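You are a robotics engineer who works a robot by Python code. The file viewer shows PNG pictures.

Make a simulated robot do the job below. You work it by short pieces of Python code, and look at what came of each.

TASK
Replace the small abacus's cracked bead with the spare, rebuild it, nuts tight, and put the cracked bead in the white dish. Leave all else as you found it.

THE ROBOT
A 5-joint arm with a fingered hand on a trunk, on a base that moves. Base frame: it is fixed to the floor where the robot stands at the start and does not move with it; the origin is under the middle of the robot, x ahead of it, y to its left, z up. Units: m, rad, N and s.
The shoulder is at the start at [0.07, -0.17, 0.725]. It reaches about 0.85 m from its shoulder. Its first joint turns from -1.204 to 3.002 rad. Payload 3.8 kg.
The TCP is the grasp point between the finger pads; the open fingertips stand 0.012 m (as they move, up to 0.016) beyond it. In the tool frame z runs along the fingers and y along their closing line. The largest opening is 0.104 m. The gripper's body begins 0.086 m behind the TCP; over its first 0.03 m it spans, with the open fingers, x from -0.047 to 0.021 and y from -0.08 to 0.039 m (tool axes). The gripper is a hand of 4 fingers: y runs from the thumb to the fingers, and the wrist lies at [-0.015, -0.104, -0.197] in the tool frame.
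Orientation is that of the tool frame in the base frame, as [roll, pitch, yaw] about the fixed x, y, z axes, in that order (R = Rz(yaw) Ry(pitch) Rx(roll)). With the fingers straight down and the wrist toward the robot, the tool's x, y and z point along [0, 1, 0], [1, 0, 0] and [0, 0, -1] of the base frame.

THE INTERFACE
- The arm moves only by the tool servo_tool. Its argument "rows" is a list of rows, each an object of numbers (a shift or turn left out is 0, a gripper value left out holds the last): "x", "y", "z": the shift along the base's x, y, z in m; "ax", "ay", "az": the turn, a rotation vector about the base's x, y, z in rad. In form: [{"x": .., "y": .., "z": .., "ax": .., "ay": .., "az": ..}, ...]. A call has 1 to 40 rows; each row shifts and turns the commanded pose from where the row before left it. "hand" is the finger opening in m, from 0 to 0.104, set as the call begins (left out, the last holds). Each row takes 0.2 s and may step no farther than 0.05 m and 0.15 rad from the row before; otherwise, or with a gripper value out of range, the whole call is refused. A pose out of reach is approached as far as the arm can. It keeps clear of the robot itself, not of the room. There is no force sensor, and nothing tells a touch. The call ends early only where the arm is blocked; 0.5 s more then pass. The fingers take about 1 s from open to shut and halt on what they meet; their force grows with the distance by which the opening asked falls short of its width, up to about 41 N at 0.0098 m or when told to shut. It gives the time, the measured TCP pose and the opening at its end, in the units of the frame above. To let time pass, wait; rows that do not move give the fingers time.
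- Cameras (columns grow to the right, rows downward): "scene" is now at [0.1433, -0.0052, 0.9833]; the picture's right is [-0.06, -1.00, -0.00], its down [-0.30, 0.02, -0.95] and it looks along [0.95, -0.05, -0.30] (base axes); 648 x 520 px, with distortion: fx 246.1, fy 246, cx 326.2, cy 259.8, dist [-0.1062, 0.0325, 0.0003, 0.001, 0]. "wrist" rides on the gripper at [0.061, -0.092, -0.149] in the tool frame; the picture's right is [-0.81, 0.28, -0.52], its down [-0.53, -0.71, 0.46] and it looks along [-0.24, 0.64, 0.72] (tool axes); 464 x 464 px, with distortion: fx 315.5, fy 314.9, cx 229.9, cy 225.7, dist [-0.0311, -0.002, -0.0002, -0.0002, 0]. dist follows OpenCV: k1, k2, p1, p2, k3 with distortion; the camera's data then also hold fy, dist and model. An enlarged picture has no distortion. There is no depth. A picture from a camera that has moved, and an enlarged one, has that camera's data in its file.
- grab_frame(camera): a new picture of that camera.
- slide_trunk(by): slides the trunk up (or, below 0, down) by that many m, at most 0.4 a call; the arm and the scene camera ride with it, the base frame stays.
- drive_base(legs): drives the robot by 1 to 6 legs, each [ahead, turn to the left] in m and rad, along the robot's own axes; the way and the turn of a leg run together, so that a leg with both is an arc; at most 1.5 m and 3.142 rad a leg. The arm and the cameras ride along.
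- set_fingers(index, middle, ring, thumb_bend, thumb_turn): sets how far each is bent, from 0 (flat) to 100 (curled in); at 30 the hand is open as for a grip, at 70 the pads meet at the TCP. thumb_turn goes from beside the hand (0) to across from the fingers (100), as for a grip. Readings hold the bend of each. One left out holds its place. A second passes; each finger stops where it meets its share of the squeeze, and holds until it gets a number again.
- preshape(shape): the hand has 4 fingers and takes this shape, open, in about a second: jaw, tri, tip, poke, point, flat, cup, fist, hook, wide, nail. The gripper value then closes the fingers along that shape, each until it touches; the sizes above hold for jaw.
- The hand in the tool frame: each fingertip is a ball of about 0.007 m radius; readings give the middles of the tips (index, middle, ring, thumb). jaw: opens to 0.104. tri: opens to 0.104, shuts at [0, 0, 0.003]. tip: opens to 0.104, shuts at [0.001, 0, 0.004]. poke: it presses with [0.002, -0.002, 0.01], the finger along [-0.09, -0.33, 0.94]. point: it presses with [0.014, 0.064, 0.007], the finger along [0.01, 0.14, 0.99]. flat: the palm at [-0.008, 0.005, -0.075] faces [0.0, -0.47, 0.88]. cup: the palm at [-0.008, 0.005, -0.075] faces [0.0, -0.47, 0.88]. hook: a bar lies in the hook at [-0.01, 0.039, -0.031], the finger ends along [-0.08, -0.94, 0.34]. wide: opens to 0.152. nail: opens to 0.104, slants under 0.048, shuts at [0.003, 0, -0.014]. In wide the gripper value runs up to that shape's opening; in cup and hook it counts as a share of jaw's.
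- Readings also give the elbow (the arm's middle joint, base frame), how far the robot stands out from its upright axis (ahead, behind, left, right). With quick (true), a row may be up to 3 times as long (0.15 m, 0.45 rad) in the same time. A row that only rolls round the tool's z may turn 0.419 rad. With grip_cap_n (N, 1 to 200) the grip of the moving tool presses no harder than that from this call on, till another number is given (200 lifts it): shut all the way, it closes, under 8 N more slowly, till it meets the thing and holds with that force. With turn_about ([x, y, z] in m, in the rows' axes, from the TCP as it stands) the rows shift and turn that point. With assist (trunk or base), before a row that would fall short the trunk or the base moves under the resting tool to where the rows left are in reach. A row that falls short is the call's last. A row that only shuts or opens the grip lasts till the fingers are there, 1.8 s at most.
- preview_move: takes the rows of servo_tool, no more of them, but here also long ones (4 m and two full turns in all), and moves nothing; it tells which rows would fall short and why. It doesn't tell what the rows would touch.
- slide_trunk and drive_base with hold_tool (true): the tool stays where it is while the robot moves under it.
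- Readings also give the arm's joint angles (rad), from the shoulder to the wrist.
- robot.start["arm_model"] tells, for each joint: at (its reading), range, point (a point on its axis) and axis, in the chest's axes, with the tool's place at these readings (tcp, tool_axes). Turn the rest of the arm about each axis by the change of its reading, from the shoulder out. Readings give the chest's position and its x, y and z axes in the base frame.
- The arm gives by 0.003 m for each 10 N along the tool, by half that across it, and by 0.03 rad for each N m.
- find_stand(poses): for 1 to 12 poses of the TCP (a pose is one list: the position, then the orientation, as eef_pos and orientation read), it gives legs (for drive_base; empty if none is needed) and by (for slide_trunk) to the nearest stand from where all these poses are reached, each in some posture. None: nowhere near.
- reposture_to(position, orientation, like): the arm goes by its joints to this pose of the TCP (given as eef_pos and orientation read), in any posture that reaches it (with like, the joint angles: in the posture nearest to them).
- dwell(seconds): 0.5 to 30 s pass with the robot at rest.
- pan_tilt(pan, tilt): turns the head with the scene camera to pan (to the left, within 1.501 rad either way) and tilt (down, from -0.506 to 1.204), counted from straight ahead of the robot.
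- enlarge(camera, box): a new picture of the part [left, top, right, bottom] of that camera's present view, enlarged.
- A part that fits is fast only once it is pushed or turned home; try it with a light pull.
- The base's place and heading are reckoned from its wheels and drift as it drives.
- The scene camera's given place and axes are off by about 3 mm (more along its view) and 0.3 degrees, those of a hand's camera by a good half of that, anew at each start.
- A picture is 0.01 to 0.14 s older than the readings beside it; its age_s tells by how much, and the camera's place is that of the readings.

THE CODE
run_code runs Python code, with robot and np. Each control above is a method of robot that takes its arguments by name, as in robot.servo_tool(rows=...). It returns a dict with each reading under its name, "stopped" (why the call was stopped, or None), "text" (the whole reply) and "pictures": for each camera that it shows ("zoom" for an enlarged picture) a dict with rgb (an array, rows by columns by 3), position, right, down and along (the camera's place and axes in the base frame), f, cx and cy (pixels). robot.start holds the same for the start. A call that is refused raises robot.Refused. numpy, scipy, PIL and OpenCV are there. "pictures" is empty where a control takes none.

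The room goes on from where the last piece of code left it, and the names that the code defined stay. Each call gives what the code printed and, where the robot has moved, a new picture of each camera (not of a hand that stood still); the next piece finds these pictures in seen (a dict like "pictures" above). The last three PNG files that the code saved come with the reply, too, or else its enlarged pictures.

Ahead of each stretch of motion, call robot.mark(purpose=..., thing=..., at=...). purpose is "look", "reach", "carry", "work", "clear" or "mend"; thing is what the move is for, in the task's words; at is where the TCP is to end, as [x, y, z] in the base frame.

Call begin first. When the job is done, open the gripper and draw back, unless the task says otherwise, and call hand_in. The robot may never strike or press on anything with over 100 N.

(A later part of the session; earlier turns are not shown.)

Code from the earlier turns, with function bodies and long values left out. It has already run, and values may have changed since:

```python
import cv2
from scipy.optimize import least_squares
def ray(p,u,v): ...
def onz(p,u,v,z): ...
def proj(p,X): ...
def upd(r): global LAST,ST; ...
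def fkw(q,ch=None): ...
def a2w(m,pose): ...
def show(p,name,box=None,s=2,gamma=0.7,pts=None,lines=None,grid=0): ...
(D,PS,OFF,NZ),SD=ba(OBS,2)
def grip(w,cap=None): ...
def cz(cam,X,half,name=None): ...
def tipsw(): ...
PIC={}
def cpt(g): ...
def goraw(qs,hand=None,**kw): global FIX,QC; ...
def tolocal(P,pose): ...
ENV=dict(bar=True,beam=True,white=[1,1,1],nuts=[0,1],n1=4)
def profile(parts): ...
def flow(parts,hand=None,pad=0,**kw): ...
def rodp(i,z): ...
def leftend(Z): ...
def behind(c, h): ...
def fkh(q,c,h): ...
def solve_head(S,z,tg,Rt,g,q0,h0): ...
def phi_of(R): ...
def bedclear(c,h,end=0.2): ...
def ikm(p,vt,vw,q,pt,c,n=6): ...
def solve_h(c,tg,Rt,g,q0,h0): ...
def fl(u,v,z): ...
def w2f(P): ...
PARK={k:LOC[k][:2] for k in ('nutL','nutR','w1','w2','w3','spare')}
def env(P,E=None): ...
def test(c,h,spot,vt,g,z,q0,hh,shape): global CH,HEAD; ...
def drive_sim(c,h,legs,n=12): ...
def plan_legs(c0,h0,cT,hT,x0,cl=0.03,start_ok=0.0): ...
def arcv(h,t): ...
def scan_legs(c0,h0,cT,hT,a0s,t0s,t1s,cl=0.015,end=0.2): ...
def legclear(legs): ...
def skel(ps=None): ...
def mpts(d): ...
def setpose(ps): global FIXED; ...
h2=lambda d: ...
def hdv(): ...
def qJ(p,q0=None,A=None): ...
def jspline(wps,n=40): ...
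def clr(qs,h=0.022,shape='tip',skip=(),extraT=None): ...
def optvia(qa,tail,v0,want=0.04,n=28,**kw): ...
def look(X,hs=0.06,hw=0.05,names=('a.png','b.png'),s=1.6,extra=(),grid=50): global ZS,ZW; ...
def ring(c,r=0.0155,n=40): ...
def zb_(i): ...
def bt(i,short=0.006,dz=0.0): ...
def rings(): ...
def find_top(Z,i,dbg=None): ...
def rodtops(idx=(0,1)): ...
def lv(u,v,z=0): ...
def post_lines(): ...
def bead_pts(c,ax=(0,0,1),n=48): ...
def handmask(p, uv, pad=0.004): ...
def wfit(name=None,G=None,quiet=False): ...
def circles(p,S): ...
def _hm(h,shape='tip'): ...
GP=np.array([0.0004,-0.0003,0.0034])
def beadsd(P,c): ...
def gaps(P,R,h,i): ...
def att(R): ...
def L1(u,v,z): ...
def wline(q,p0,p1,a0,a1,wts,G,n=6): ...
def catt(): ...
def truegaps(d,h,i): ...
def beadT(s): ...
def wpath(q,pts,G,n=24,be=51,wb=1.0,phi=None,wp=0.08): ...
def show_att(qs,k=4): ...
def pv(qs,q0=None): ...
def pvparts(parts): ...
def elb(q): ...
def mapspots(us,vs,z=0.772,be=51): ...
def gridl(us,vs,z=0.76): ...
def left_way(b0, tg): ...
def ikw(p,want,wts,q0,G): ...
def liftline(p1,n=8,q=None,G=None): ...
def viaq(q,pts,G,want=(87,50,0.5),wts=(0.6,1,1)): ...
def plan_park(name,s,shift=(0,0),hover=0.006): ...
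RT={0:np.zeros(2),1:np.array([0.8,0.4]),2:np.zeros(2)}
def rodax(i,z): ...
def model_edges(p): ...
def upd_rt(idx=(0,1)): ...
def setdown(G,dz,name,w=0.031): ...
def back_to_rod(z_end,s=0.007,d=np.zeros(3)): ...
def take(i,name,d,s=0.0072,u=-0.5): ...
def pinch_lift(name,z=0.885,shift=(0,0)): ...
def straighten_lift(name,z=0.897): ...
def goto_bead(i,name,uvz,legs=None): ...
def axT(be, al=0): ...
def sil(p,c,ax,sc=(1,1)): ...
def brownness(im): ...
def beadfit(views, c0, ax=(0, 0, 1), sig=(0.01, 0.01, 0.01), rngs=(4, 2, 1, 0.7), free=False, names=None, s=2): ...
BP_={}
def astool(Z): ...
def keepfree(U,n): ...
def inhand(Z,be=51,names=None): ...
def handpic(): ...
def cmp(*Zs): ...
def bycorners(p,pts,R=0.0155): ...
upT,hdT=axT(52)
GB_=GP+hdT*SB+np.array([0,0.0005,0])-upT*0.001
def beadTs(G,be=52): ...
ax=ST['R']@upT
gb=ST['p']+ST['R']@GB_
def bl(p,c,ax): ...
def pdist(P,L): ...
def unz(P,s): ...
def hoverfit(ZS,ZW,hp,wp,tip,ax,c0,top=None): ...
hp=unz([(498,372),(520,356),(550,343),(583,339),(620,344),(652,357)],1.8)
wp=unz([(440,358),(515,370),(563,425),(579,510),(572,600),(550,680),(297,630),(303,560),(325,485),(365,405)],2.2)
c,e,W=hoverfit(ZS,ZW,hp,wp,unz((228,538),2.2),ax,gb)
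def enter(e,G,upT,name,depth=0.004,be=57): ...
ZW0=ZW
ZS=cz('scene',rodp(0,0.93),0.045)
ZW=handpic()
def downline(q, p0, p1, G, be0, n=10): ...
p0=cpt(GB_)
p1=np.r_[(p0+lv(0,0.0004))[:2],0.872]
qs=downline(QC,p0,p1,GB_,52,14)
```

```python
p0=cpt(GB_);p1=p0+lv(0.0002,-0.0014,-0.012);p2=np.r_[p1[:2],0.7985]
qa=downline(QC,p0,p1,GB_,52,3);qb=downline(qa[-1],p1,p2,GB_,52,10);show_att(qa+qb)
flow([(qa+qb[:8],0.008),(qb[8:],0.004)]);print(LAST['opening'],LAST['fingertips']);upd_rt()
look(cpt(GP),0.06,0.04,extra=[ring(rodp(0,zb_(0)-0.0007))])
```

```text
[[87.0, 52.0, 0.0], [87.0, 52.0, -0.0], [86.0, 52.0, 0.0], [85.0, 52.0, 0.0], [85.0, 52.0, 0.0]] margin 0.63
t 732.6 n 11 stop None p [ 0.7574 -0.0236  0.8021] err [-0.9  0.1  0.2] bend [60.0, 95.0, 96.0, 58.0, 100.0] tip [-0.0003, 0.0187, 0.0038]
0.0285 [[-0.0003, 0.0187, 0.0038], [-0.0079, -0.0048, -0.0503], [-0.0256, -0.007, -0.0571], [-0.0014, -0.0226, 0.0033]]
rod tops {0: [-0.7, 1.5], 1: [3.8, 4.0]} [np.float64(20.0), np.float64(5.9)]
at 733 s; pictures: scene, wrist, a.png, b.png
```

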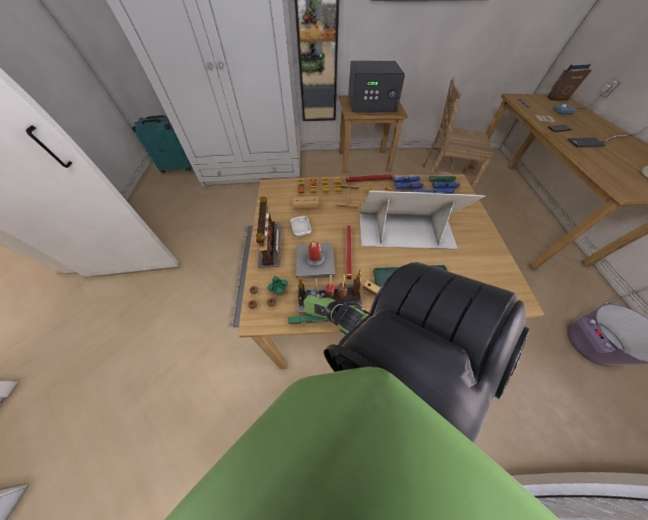

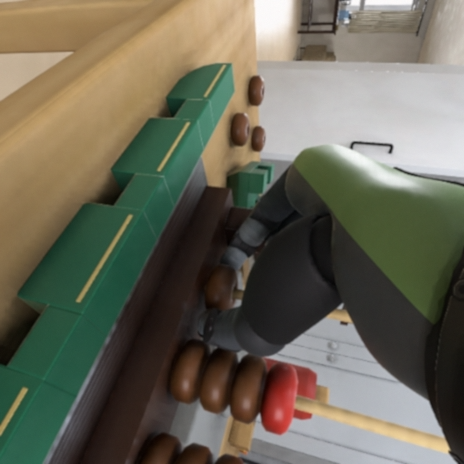

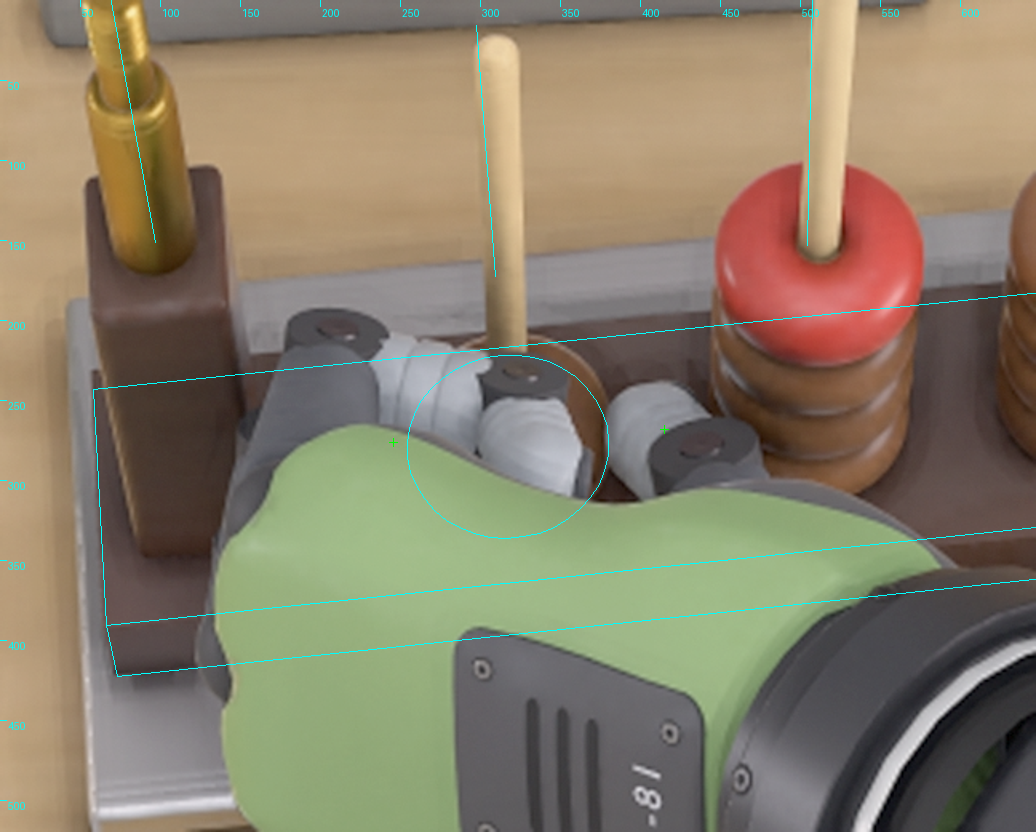

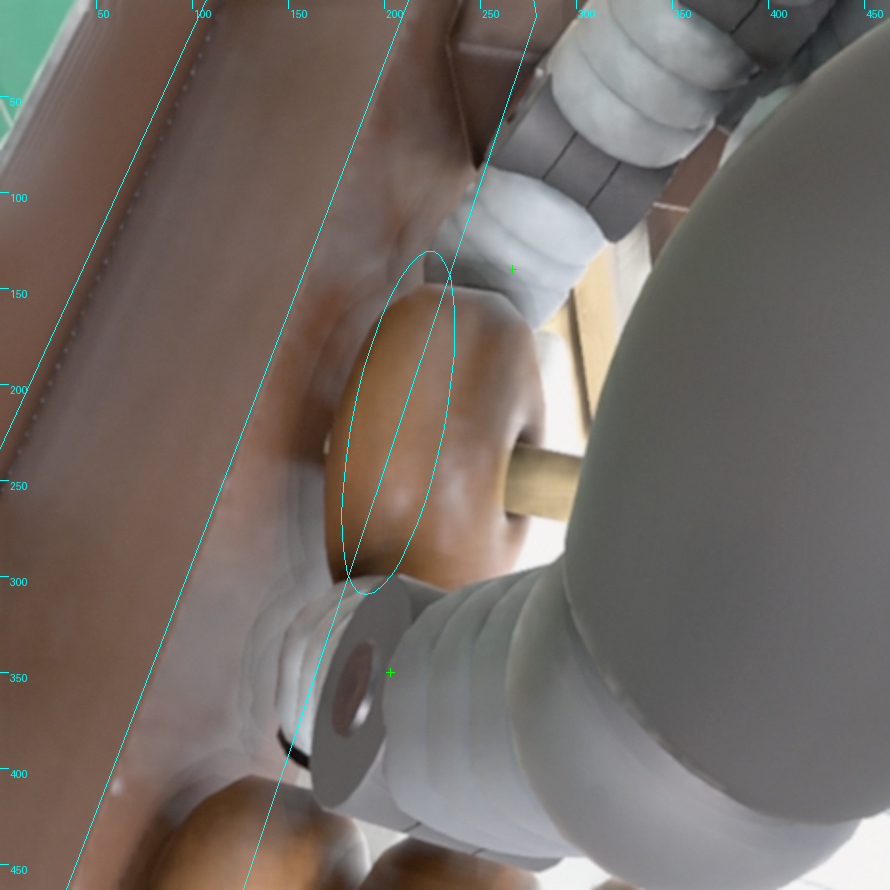

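```python
ENV['n1']=1;BE=54;upT,hdT=axT(BE)
def to_parked(k,prevname,w=0.0325):
    robot.mark(purpose='clear',thing=prevname,at=[float(v) for v in fkw(QC)[0]+[0,0,0.14]]);grip(w,1.5)
    p0=cpt(GP);p1=p0+lv(0,-0.0045,0.003);p2=np.r_[(p0+lv(0,-0.006))[:2],0.937]
    qa=downline(QC,p0,p1,GP,52,2) if False else wline(QC,p0,p1,catt(),catt(),(0.25,1,1),GP,2)
    qb=wline(qa[-1],p1,p2,att(fkw(qa[-1])[1]),(89,52,0),(0.25,1,1),GP,10)
    G=GP+hdT*0.0025;tg=BP_[k]+lv(0.0018,0,0.002);W=left_way(p2,tg);PARK.pop(k,None)
    V=viaq(qb[-1],W[1:-1],G,(87,53,0),(0.2,1,1));V.append(ikw(tg+lv(0,-0.004,0.028),(89,BE,0),(0.001,1,1),V[-1],G));q2=jspline([qb[-1]]+V,30)
    q3=wpath(q2[-1],[tg+lv(0,-0.004,0.028),tg+lv(0,-0.002,0.008),tg],G,6,be=BE,wp=0.001)
    c=clr(q2+q3,0.026,skip=('table',));print((c*1000).round(0),min(elb(q) for q in q2));assert c.min()>0.003
    flow([(qa,0.004),(qb[:7],0.014)])  if False else None
    return qa,qb,q2,q3
def run_to_parked(k,name,prevname):
    qa,qb,q2,q3=to_parked(k,prevname)
    rows=profile([(qa,0.004),(qb,0.016),(q2,0.032),(q3,0.008)]);n=next(i for i,q in enumerate(rows) if fkw(q)[0][2]>0.90)+1
    robot.mark(purpose='reach',thing=name,at=[float(v) for v in fkw(q3[-1])[0]])
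    return rows,n
rows,n=run_to_parked('b1','brown bead','spare bead');print(len(rows),n)
goraw(rows[:n]);print(rodtops((0,1))[0]);goraw(rows[n:],hand=0.037);print(LAST['opening'],LAST['fingertips'])
Z0=handpic();cmp(Z0,PIC['b3_down']);ZS=cz('scene',BP_['b1'],0.05);show(ZS,'b.png',None,1.4,pts=proj(ZS,np.array([tipsw()[0],tipsw()[3]])))
Zr=cz('scene',a2w((-0.02,0,0.85),PS[1]),0.09);show(Zr,'c.png',None,1.6,lines=[proj(Zr,l) for l in skel()])
```

```text
t 733.7 grip 0.0325 stop None p [ 0.7573 -0.0237  0.8017] op 0.0304 bend [61.0, 94.0, 96.0, 58.0, 100.0] tips [0.0002, 0.0187, 0.0036] [-0.0013, -0.0247, 0.0025]
[ 8.  6.  8. 10. 12. 13. 15. 18. 25. 27. 25. 22. 20. 16. 14. 12. 14. 19. 28. 36. 44. 51. 54. 55. 54. 46. 39. 33. 29. 28. 26. 23. 21. 19. 18. 15.] 0.01388449567852841
25 8
t 735.8 n 8 stop None p [ 0.7516 -0.0238  0.9021] err [-1.2 -0.7 -1. ] bend [57.0, 93.0, 95.0, 56.0, 100.0] tip [0.0, 0.0229, 0.0035]
[(array([ 4.9393, -2.1273]), np.float64(5.756826845880117)), (array([3.8109, 3.1425]), np.float64(5.886360977570125))]
t 739.6 n 17 stop None p [0.7841 0.1402 0.7716] err [-0.8  0.1 -0.2] bend [55.0, 93.0, 95.0, 57.0, 100.0] tip [0.0004, 0.0261, 0.0035]
0.0364 [[0.0004, 0.0261, 0.0035], [-0.0075, -0.0037, -0.0476], [-0.0249, -0.0069, -0.0556], [-0.0009, -0.0267, 0.0027]]
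at 740 s; pictures: scene, wrist, a.png, b.png, c.png
```

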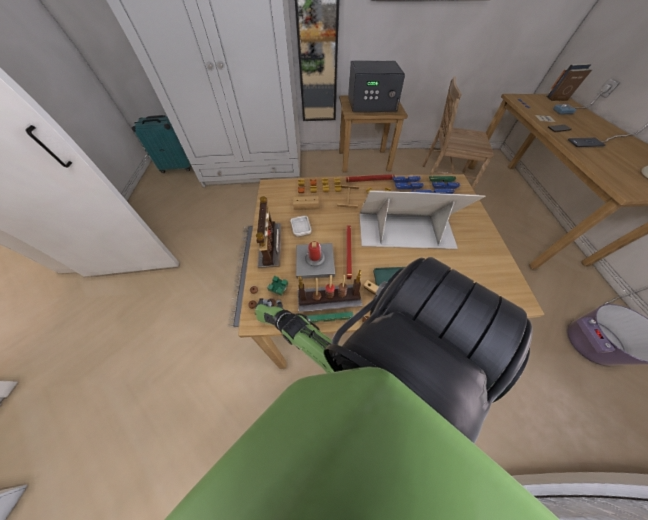

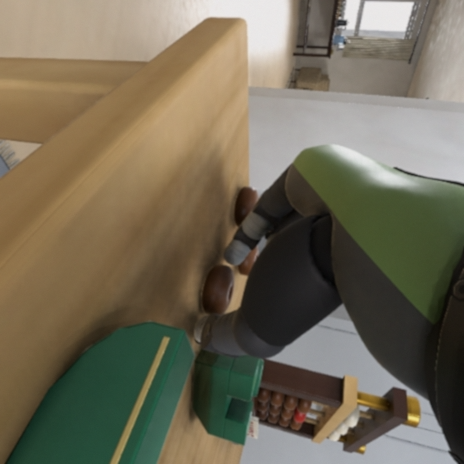

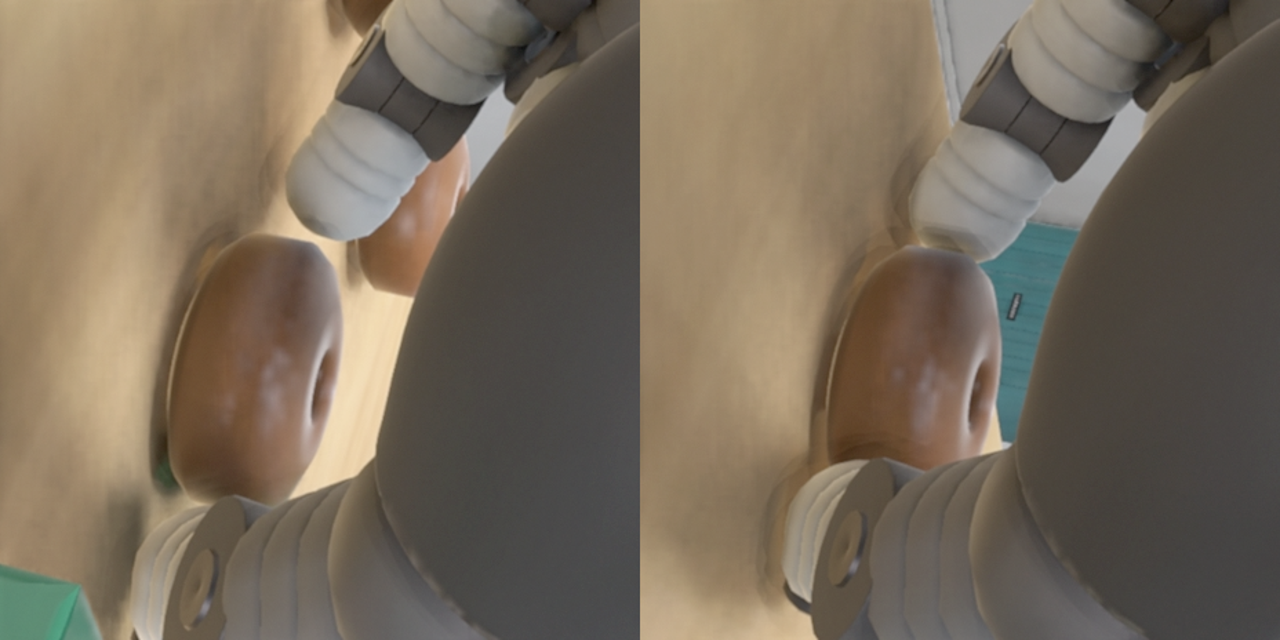

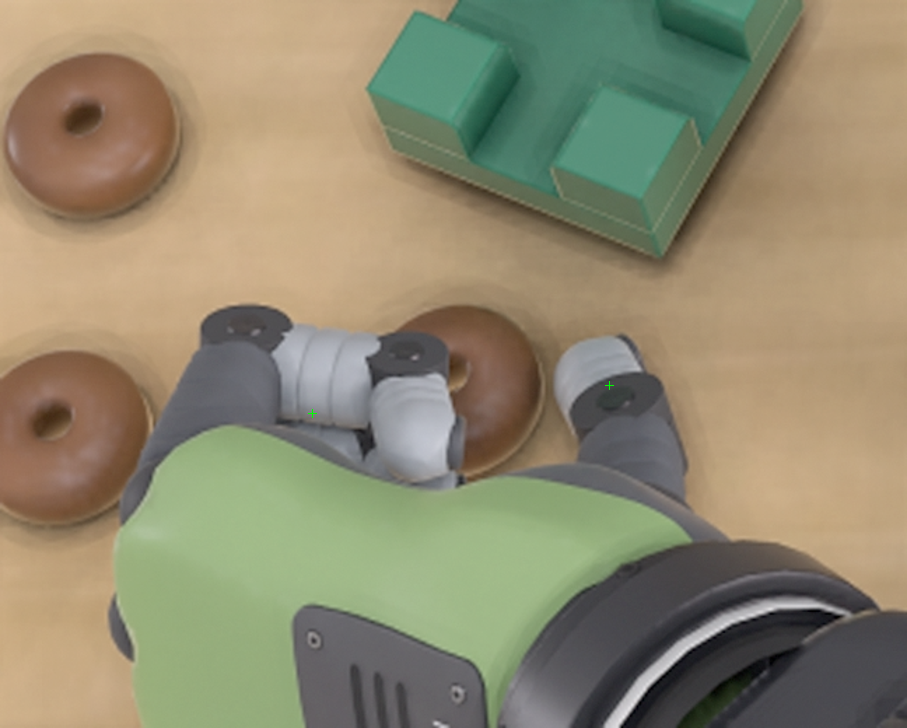

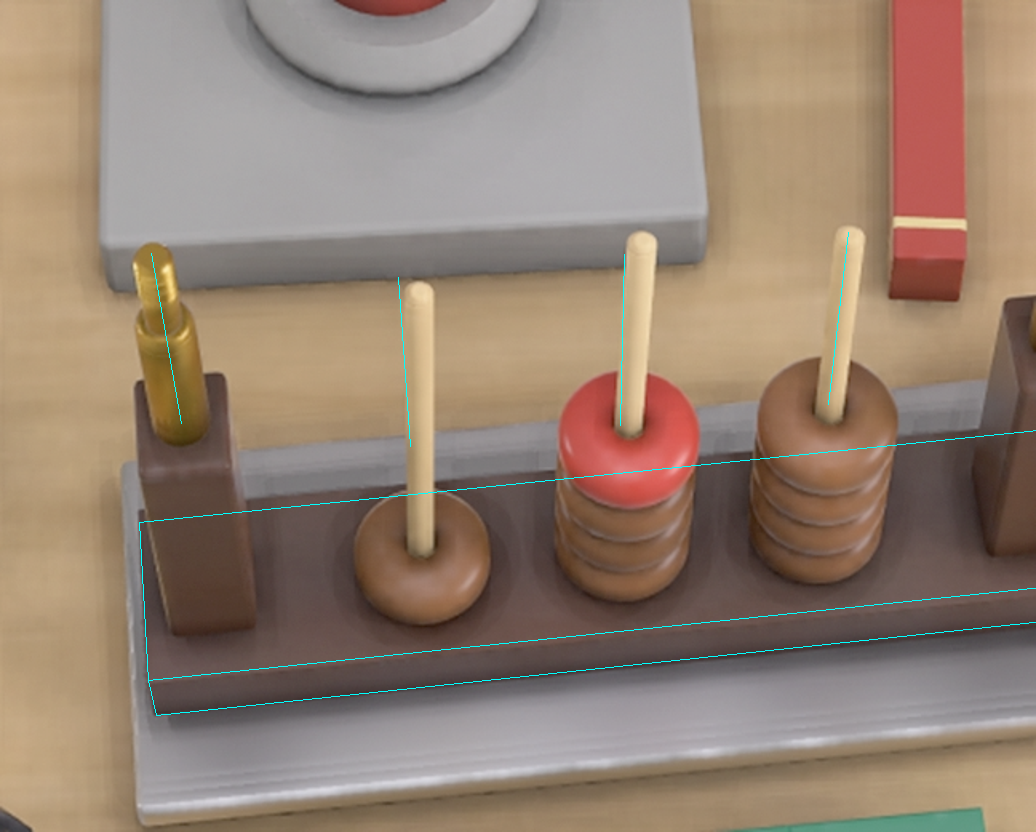

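```python
def settle_grip(dv,dz,du=0):
    p0=cpt(GP);qs=wpath(QC,[p0,p0+lv(du,dv,dz)],GP,2,be=BE,wp=0.001);flow([(qs,0.003)]);grip(0,1.5)
    Z=handpic();print(inhand(Z,BE));cmp(Z,PIC['b3_down']);return Z
Zw=settle_grip(-0.0012,-0.0019)
```

```text
t 740.2 n 1 stop None p [0.7828 0.1407 0.7704] err [-0.9  0.4  0.5] bend [55.0, 93.0, 95.0, 57.0, 100.0] tip [0.0004, 0.0261, 0.0035]
t 741.3 grip 0 stop None p [0.7832 0.1413 0.7691] op 0.0273 bend [58.0, 94.0, 96.0, 59.0, 100.0] tips [0.0006, 0.0208, 0.0041] [-0.0004, -0.0221, 0.0033]
(array([-4.9, 11.6, -3.3]), [39], array([-0.0037,  0.0046,  0.0147]))
at 741 s; pictures: scene, wrist, a.png
```

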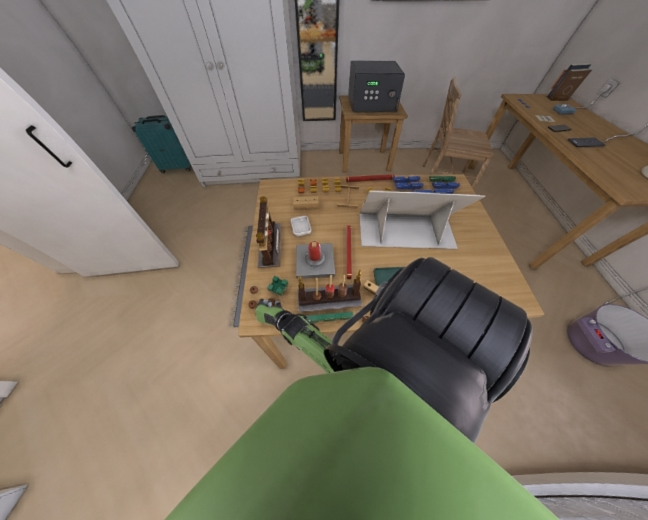

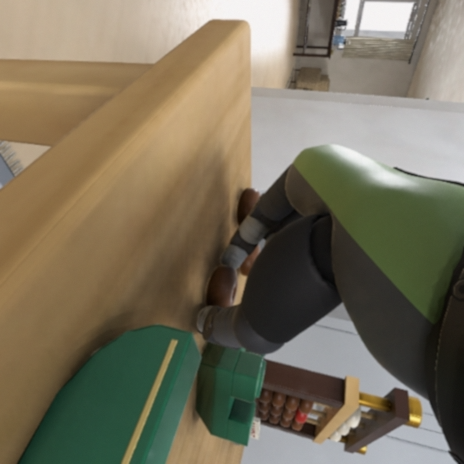

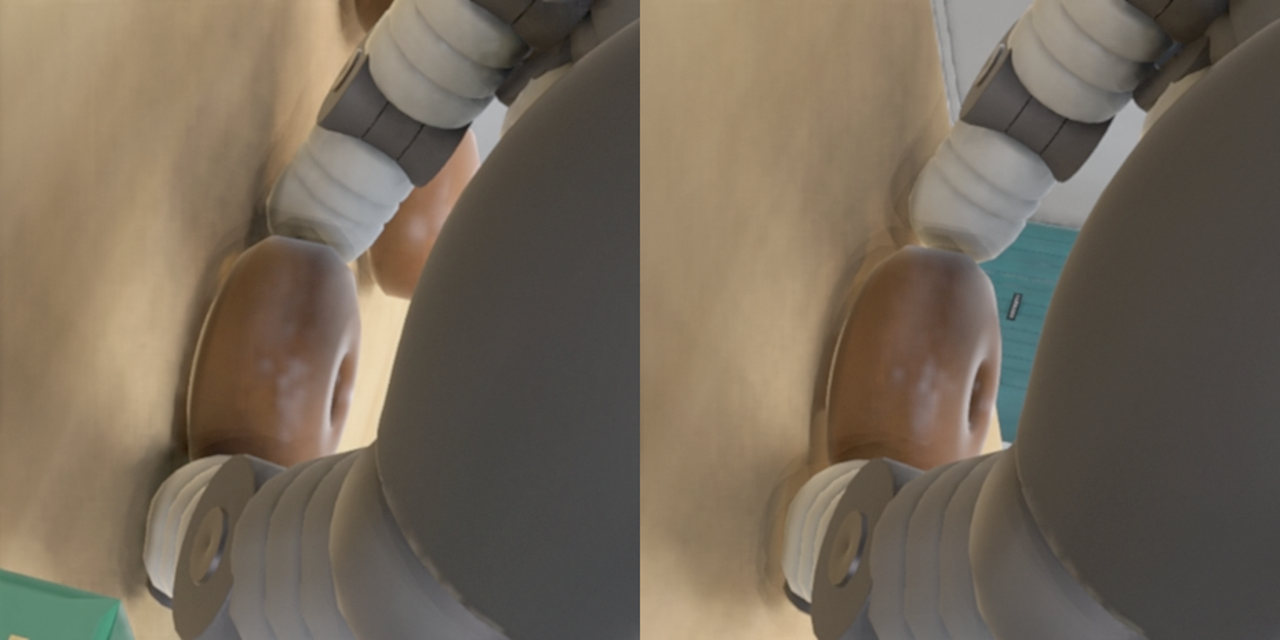

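```python
DT2=lv(-0.001,-0.0031,0)
def find_top2(Z,i):
    # rod tip against any background: brightest blob near the expected place
    im=Z['rgb'].astype(float);c=proj(Z,rodp(i,0.923));pm=Z['f']/np.linalg.norm(rodp(i,0.923)-Z['position'])/1000
    x0,x1,y0,y1=int(c[0]-11*pm),int(c[0]+11*pm),int(c[1]-11*pm),int(c[1]+16*pm);s=4
    W=cv2.resize(im[y0:y1,x0:x1],None,fx=s,fy=s,interpolation=cv2.INTER_CUBIC);g=W[...,0]+W[...,1]*0.6
    bg=np.median(g,axis=1,keepdims=True);g=g-bg;m=g>np.percentile(g,97)*0.42
    m=cv2.morphologyEx(m.astype(np.uint8),cv2.MORPH_OPEN,np.ones((7,7),np.uint8));n,lab,st,_=cv2.connectedComponentsWithStats(m);k=1+st[1:,4].argmax();m=lab==k
    yt=np.where(m.any(1))[0][0];xs=np.where(m[int(yt+2.3*pm*s)])[0];uv=np.array([x0+(xs.mean()+.5)/s-.5,y0+yt/s-.5+1.9*pm])
    return (tolocal(onz(Z,*uv,0.923)[None],PS[1])[0,:2]-[(i-1)*D['Lr'],0])*1000,len(xs)/s/pm
def carry_to_rod(name,s,be=59.5):
    G=GP+hdT*s-upT*0.001;out,Zr=rodtops((0,1));o2=[find_top2(Zr,i) for i in (0,1,2)];print(out,o2)
    o=out[0][0] if 5<out[0][1]<6.8 else o2[0][0];top=rodp(0,0.9232)+lv(*(o/1000));RT[0]=o
    hov=top+[0,0,0.015]-DT2-lv(0,0.0007);p0=cpt(G)
    q1=wpath(QC,[p0,p0+[0,0,0.03]],G,4,be=BE,wp=0.001);W=left_way(hov,p0)[::-1]
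    V=viaq(q1[-1],[W[1],W[2],W[3],W[4]+lv(0.002,-0.006,-0.002)],G,(90,56,0),(0.1,1,1));V.append(ikw(hov,(98,be,0),(0.05,1,1),V[-1],G));q2=jspline([q1[-1]]+V,36)
    c=clr(q2,0.0215,extraT=beadTs(G,BE));print((c*1000).round(0),min(elb(q) for q in q2));assert c.min()>0.003;show_att(q2,6)
    robot.mark(purpose='carry',thing=name,at=[float(v) for v in fkw(q2[-1])[0]])
    flow([(q1,0.01),(q2[:30],0.028),(q2[30:],0.008)]);print(LAST['opening'],LAST['fingertips'],catt())
    global ZS,ZW,ax,gb
    ZS=cz('scene',rodp(0,0.93),0.045);ZW=handpic();ax=ST['R']@upT;gb=cpt(G)+DT2
    show(ZS,'a.png',(220,130,470,290),4.5,lines=[bl(ZS,gb,ax)],grid=20);show(ZW,'b.png',None,2.2,grid=50)
    return G,top
Gb,top=carry_to_rod('brown bead',0.006)
```

```text
[(array([-0.3776, -2.74  ]), np.float64(20.039199209753587)), (array([3.8217, 3.1245]), np.float64(6.003525845920448))] [(array([ 3.7977, -3.2829]), np.float64(5.931142294840861)), (array([3.8134, 3.0581]), np.float64(6.003525845920448)), (array([ 0.2533, -0.4633]), np.float64(5.226208955013128))]
[15. 22. 30. 39. 48. 58. 57. 56. 51. 44. 38. 30. 23. 17. 14. 14. 15. 18. 20. 22. 22. 19. 15. 13.  9.  7.  7.  9. 11. 13. 14. 15. 16. 16. 12.  8.] 0.008150150047736365
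[[88.0, 54.0, -0.0], [88.0, 56.0, -0.0], [87.0, 56.0, 1.0], [87.0, 57.0, -1.0], [89.0, 55.0, 1.0], [97.0, 57.0, -0.0], [102.0, 59.0, 0.0]] margin 0.38
t 746.0 n 20 stop None p [ 0.7517 -0.0288  0.9403] err [-0.5 -0.6 -0.4] bend [58.0, 95.0, 97.0, 61.0, 100.0] tip [-0.0001, 0.0209, 0.0051]
0.0236 [[-0.0001, 0.0209, 0.0051], [-0.0092, -0.004, -0.0498], [-0.0241, -0.0066, -0.058], [-0.0006, -0.0205, 0.0027]] [101.7866  59.4906   0.0042]
at 746 s; pictures: scene, wrist, a.png, b.png
```

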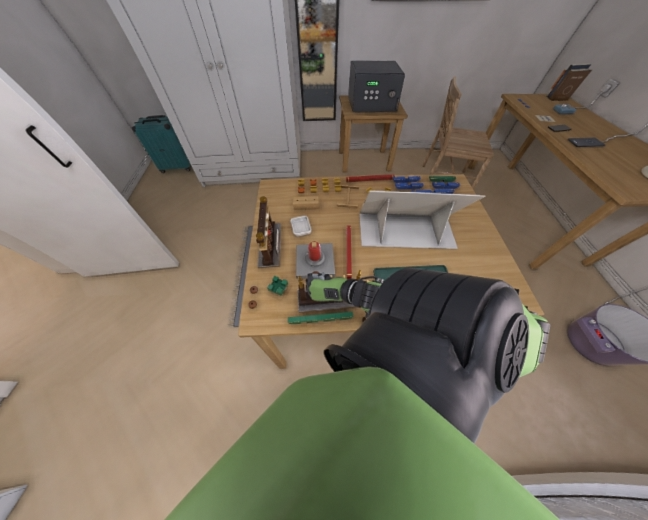

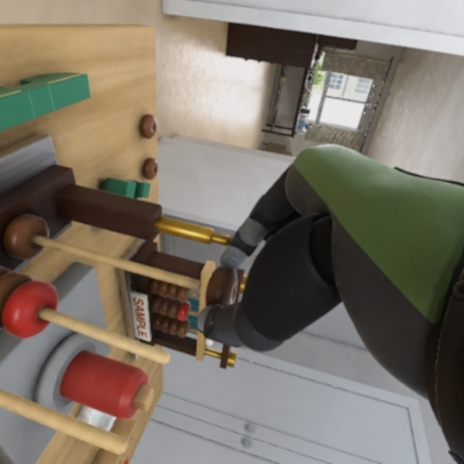

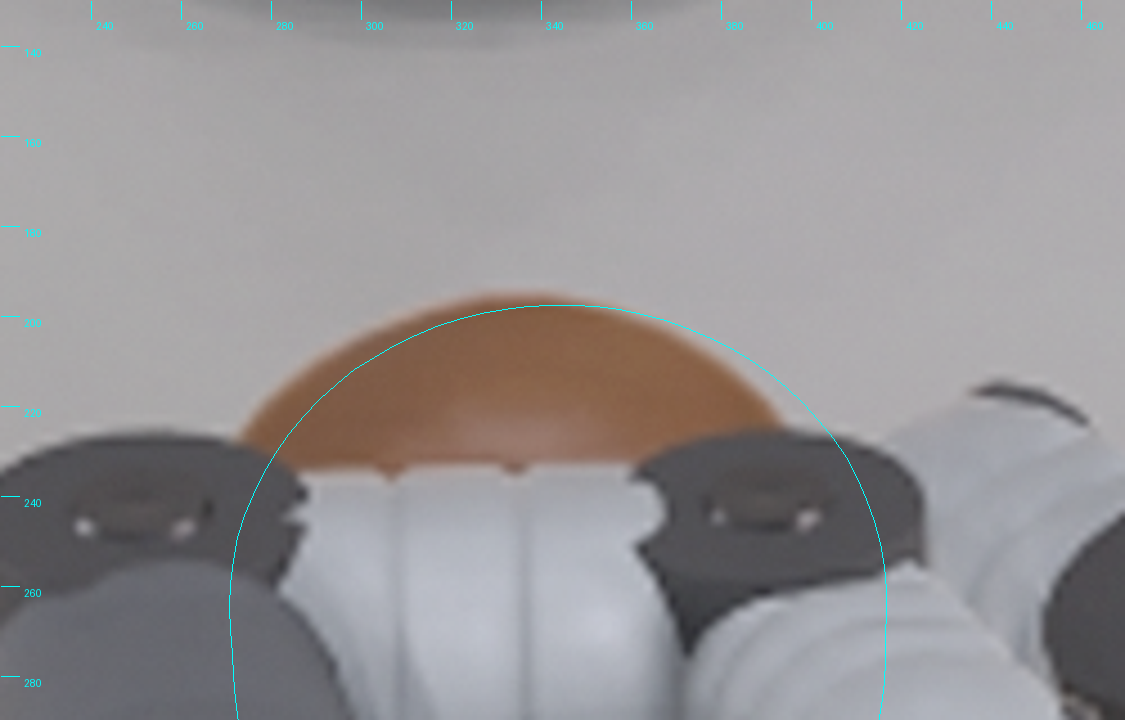

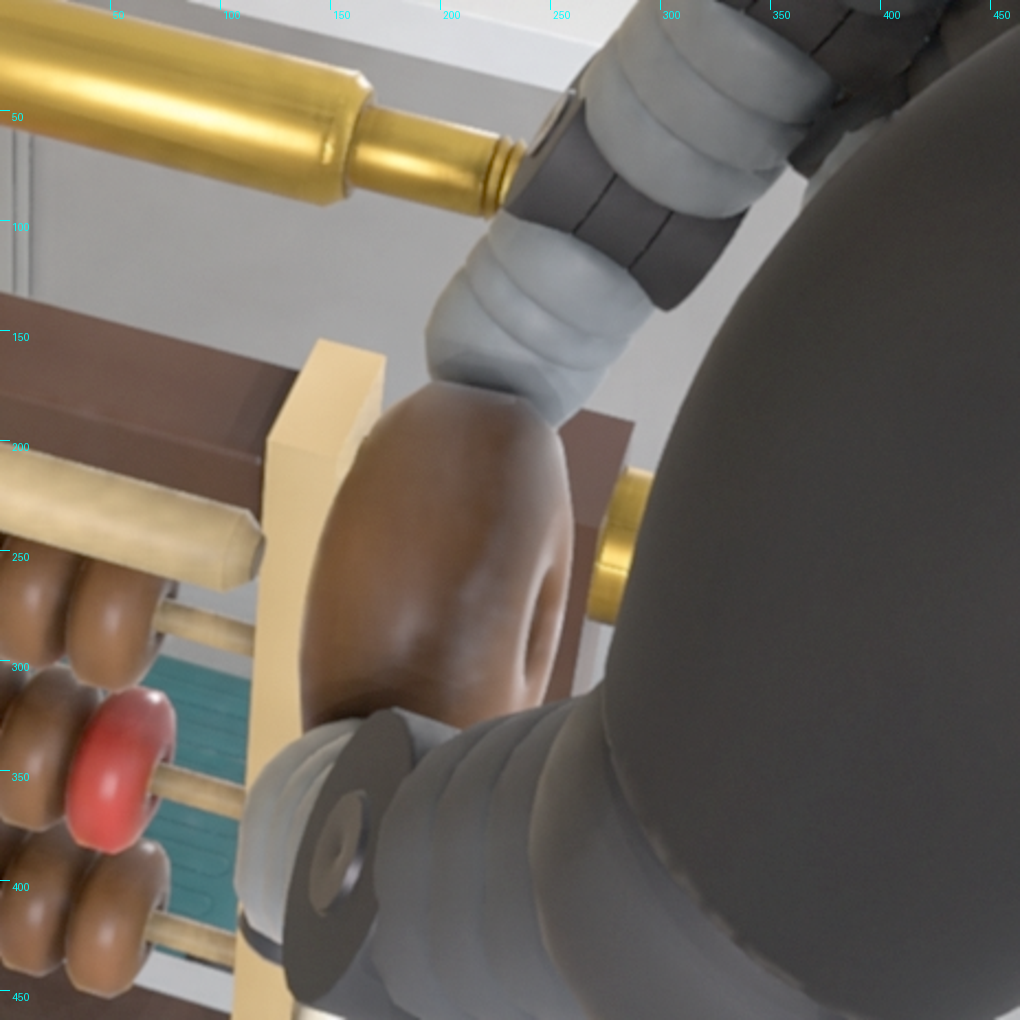

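```python
def unh(P): return (np.array(P,float)+.5)/4.5-.5+[220,130]
hp=unh([(243,432),(290,385),(350,341),(430,305),(520,290),(610,303),(690,337),(750,385),(782,422)])
wp=unz([(440,381),(510,396),(556,430),(573,510),(568,590),(547,685),(300,660),(308,590),(335,495),(372,430)],2.2)
c,e,W=hoverfit(ZS,ZW,hp,wp,unz((254,556),2.2),ax,gb,top)
def slv(W,uv,s=2.2): X=a2w((-D['Ls'],0,0.9155),PS[1]);o,dr=ray(W,*unz(uv,s));return ((X-o)-dr*((X-o)@dr))*1000
print('sleeve residual',slv(W,(358,142)).round(1),(c-cpt(Gb))*1000)
show(W,'b.png',None,2.2,lines=[bl(W,c,ax)]+[proj(W,l) for l in skel()],pts=wp)
```

```text
centre [-1.73  1.   13.61] bottom hole [-1.86  1.72  6.15] res [-0.02  0.18  0.15 -0.02 -0.17 -0.07  0.05  0.23  0.31  0.24  0.29 -0.04 -0.   -0.02 -0.07  0.02 -0.06 -0.01  0.19] cam shift [-0.7  0.7 -1. ]
sleeve residual [-0.1  0.5  1.1] [-1.0081  2.8951 -1.3876]
at 746 s; pictures: b.png
```

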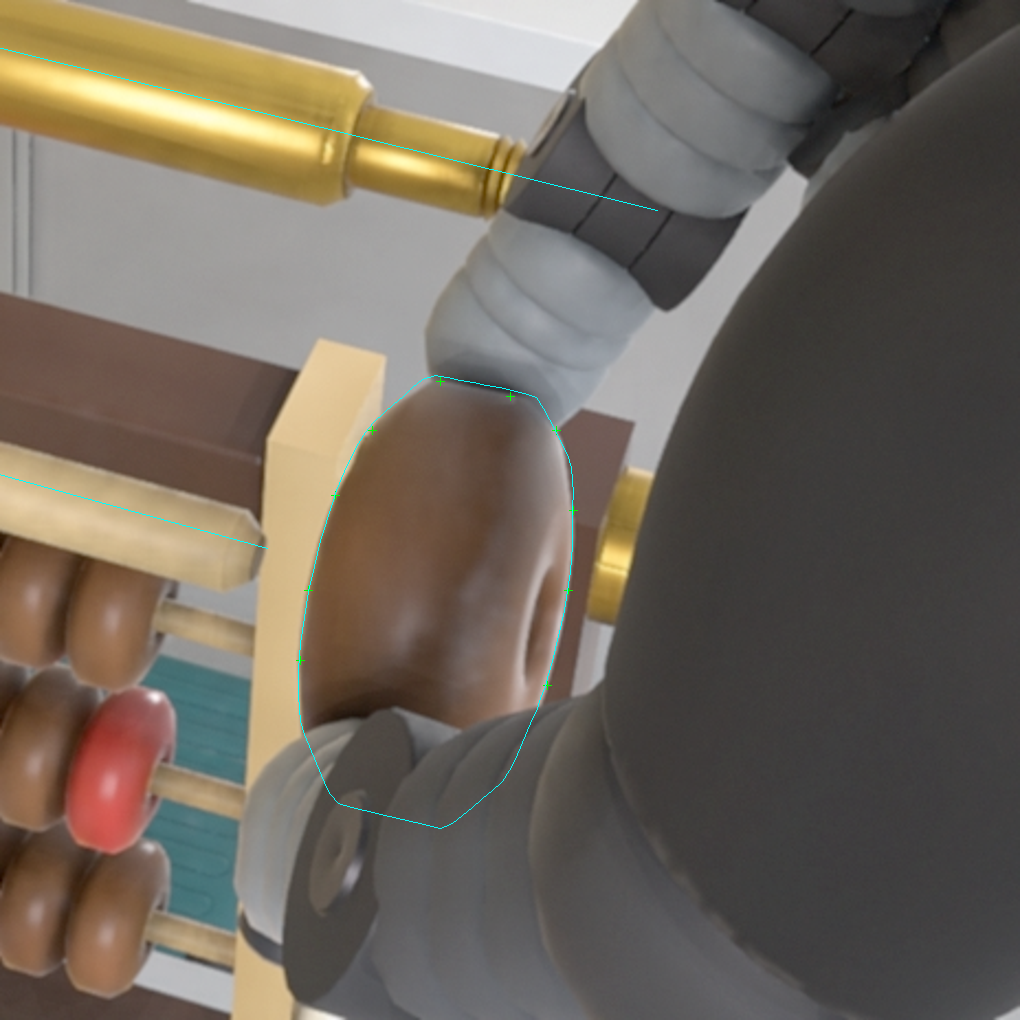

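```python
ZW0=ZW;enter(e,Gb,upT,'brown bead',be=57.5)
ZS=cz('scene',rodp(0,0.93),0.045);ZW=handpic();cmp(ZW0,ZW)
```

```text
t 747.8 n 7 stop None p [ 0.7494 -0.0288  0.9324] err [-1.1  0.5  1.5] bend [58.0, 95.0, 97.0, 60.0, 100.0] tip [0.0007, 0.0201, 0.0039]
0.0269 [[0.0007, 0.0201, 0.0039], [-0.0092, -0.004, -0.0498], [-0.0241, -0.0066, -0.058], [-0.0009, -0.0202, 0.0031]] [98.4213 57.5009 -0.0004]
at 748 s; pictures: scene, wrist, a.png
```

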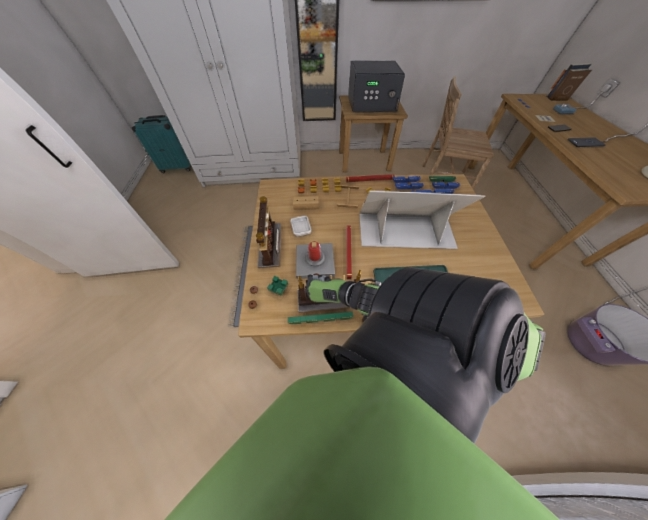

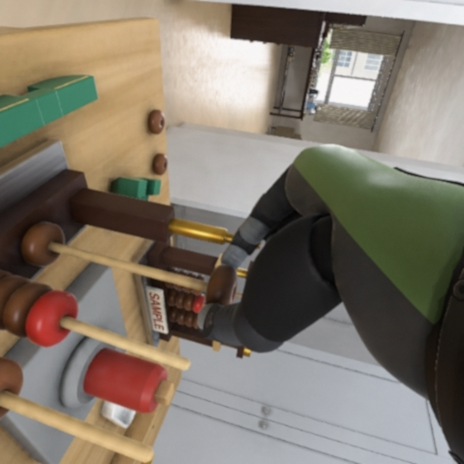

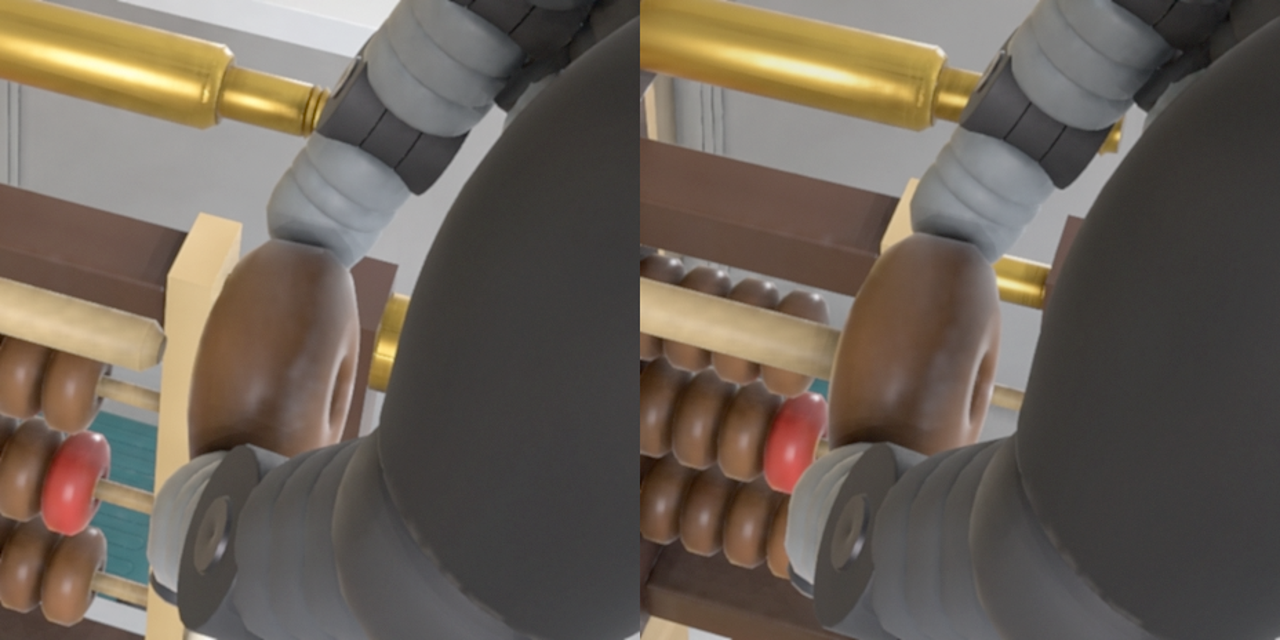

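```python
import inspect
ZS=cz('scene',rodp(0,0.92),0.045);ZW=handpic()
ax=ST['R']@upT;gb=cpt(Gb)+DT2
show(ZS,'a.png',None,1.6,lines=[bl(ZS,gb,ax)],grid=50);show(ZW,'b.png',None,1.8,grid=50)
print(cpt(Gb),tolocal(cpt(Gb)[None],PS[1]),RT,DT2,catt(),ST['p'],fkw(QC)[0])
```

```text
[ 0.7593 -0.0295  0.9281] [[-0.0392 -0.0023  0.9281]] {0: array([ 3.7977, -3.2829]), 1: array([3.7558, 4.0076]), 2: array([-0.1229,  0.0662])} [-0.0029  0.0014  0.    ] [98.4213 57.5009 -0.0004] [ 0.7494 -0.0288  0.9324] [ 0.7505 -0.0293  0.9309]
at 748 s; pictures: a.png, b.png
```

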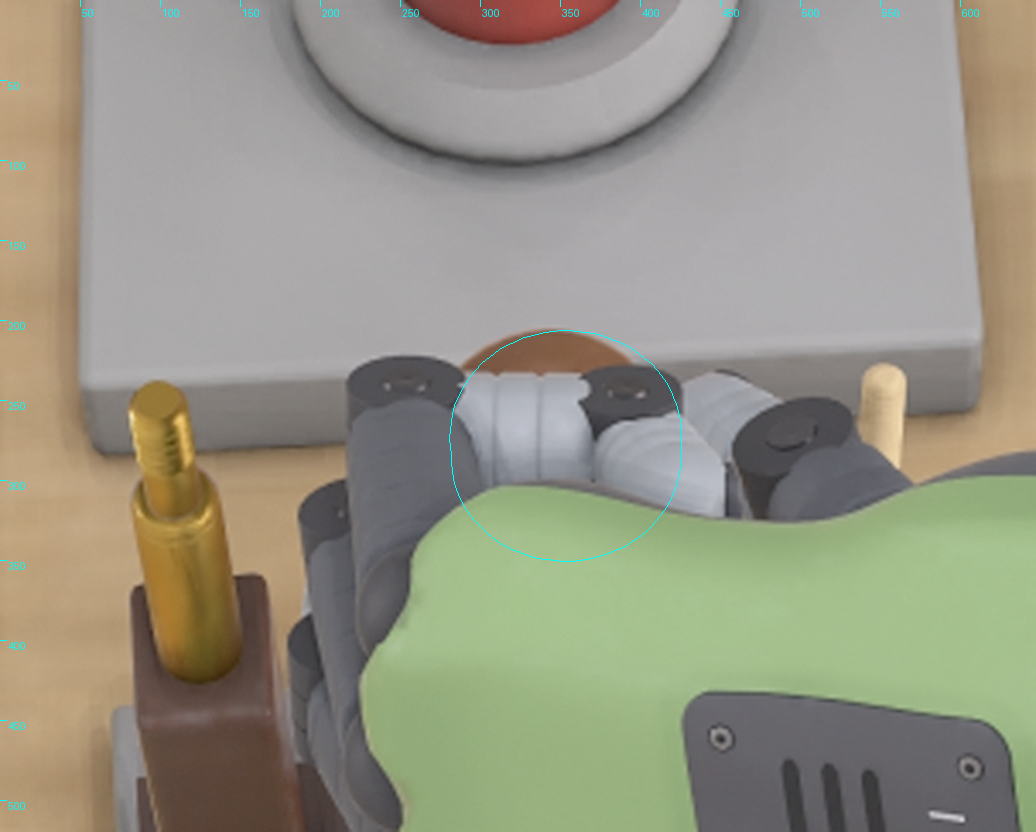

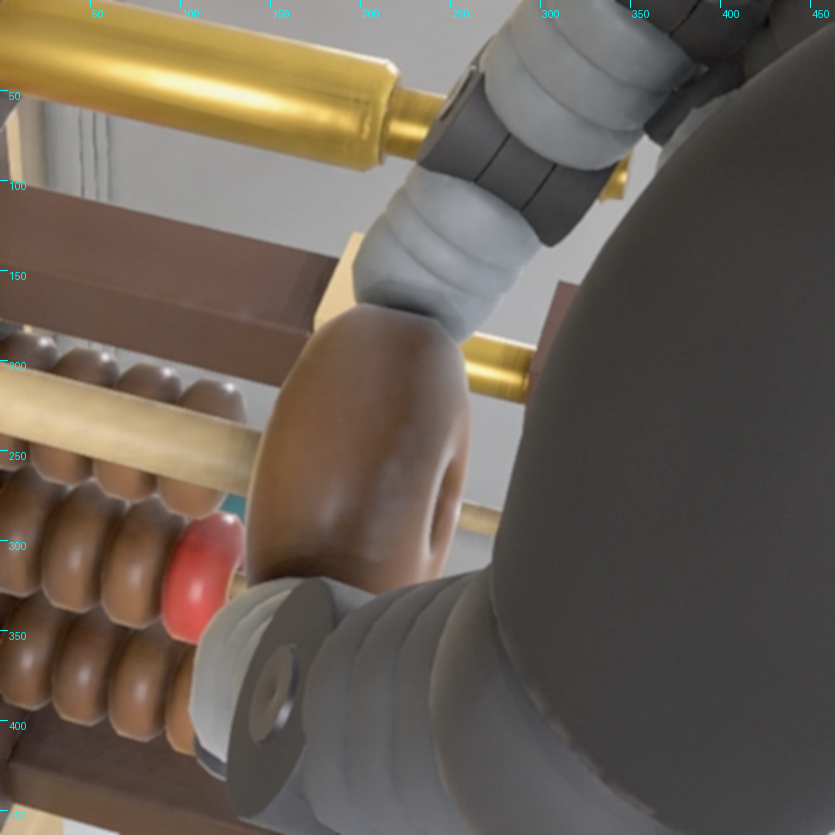

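```python
p0=cpt(Gb);p1=p0+lv(-0.0010,0.0008,-0.015)
qs=downline(QC,p0,p1,Gb,54,5);show_att(qs,1)
robot.mark(purpose='carry',thing='brown bead',at=[float(v) for v in fkw(qs[-1])[0]])
flow([(qs,0.004)]);print(LAST['opening'],LAST['fingertips'],catt())
Z=handpic();cmp(ZW,Z)
```

```text
[[97.0, 56.0, 0.0], [96.0, 56.0, 0.0], [95.0, 55.0, 0.0], [94.0, 55.0, 0.0], [93.0, 54.0, 0.0], [93.0, 54.0, 0.0]] margin 0.49
t 750.1 n 9 stop None p [ 0.7513 -0.0284  0.9167] err [-0.4 -0.9  0.3] bend [59.0, 95.0, 97.0, 61.0, 100.0] tip [0.0007, 0.0201, 0.0039]
0.0262 [[0.0007, 0.0201, 0.0039], [-0.0092, -0.004, -0.0498], [-0.0241, -0.0066, -0.058], [-0.0005, -0.0212, 0.0034]] [92.587  54.0252  0.0534]
at 750 s; pictures: scene, wrist, a.png
```

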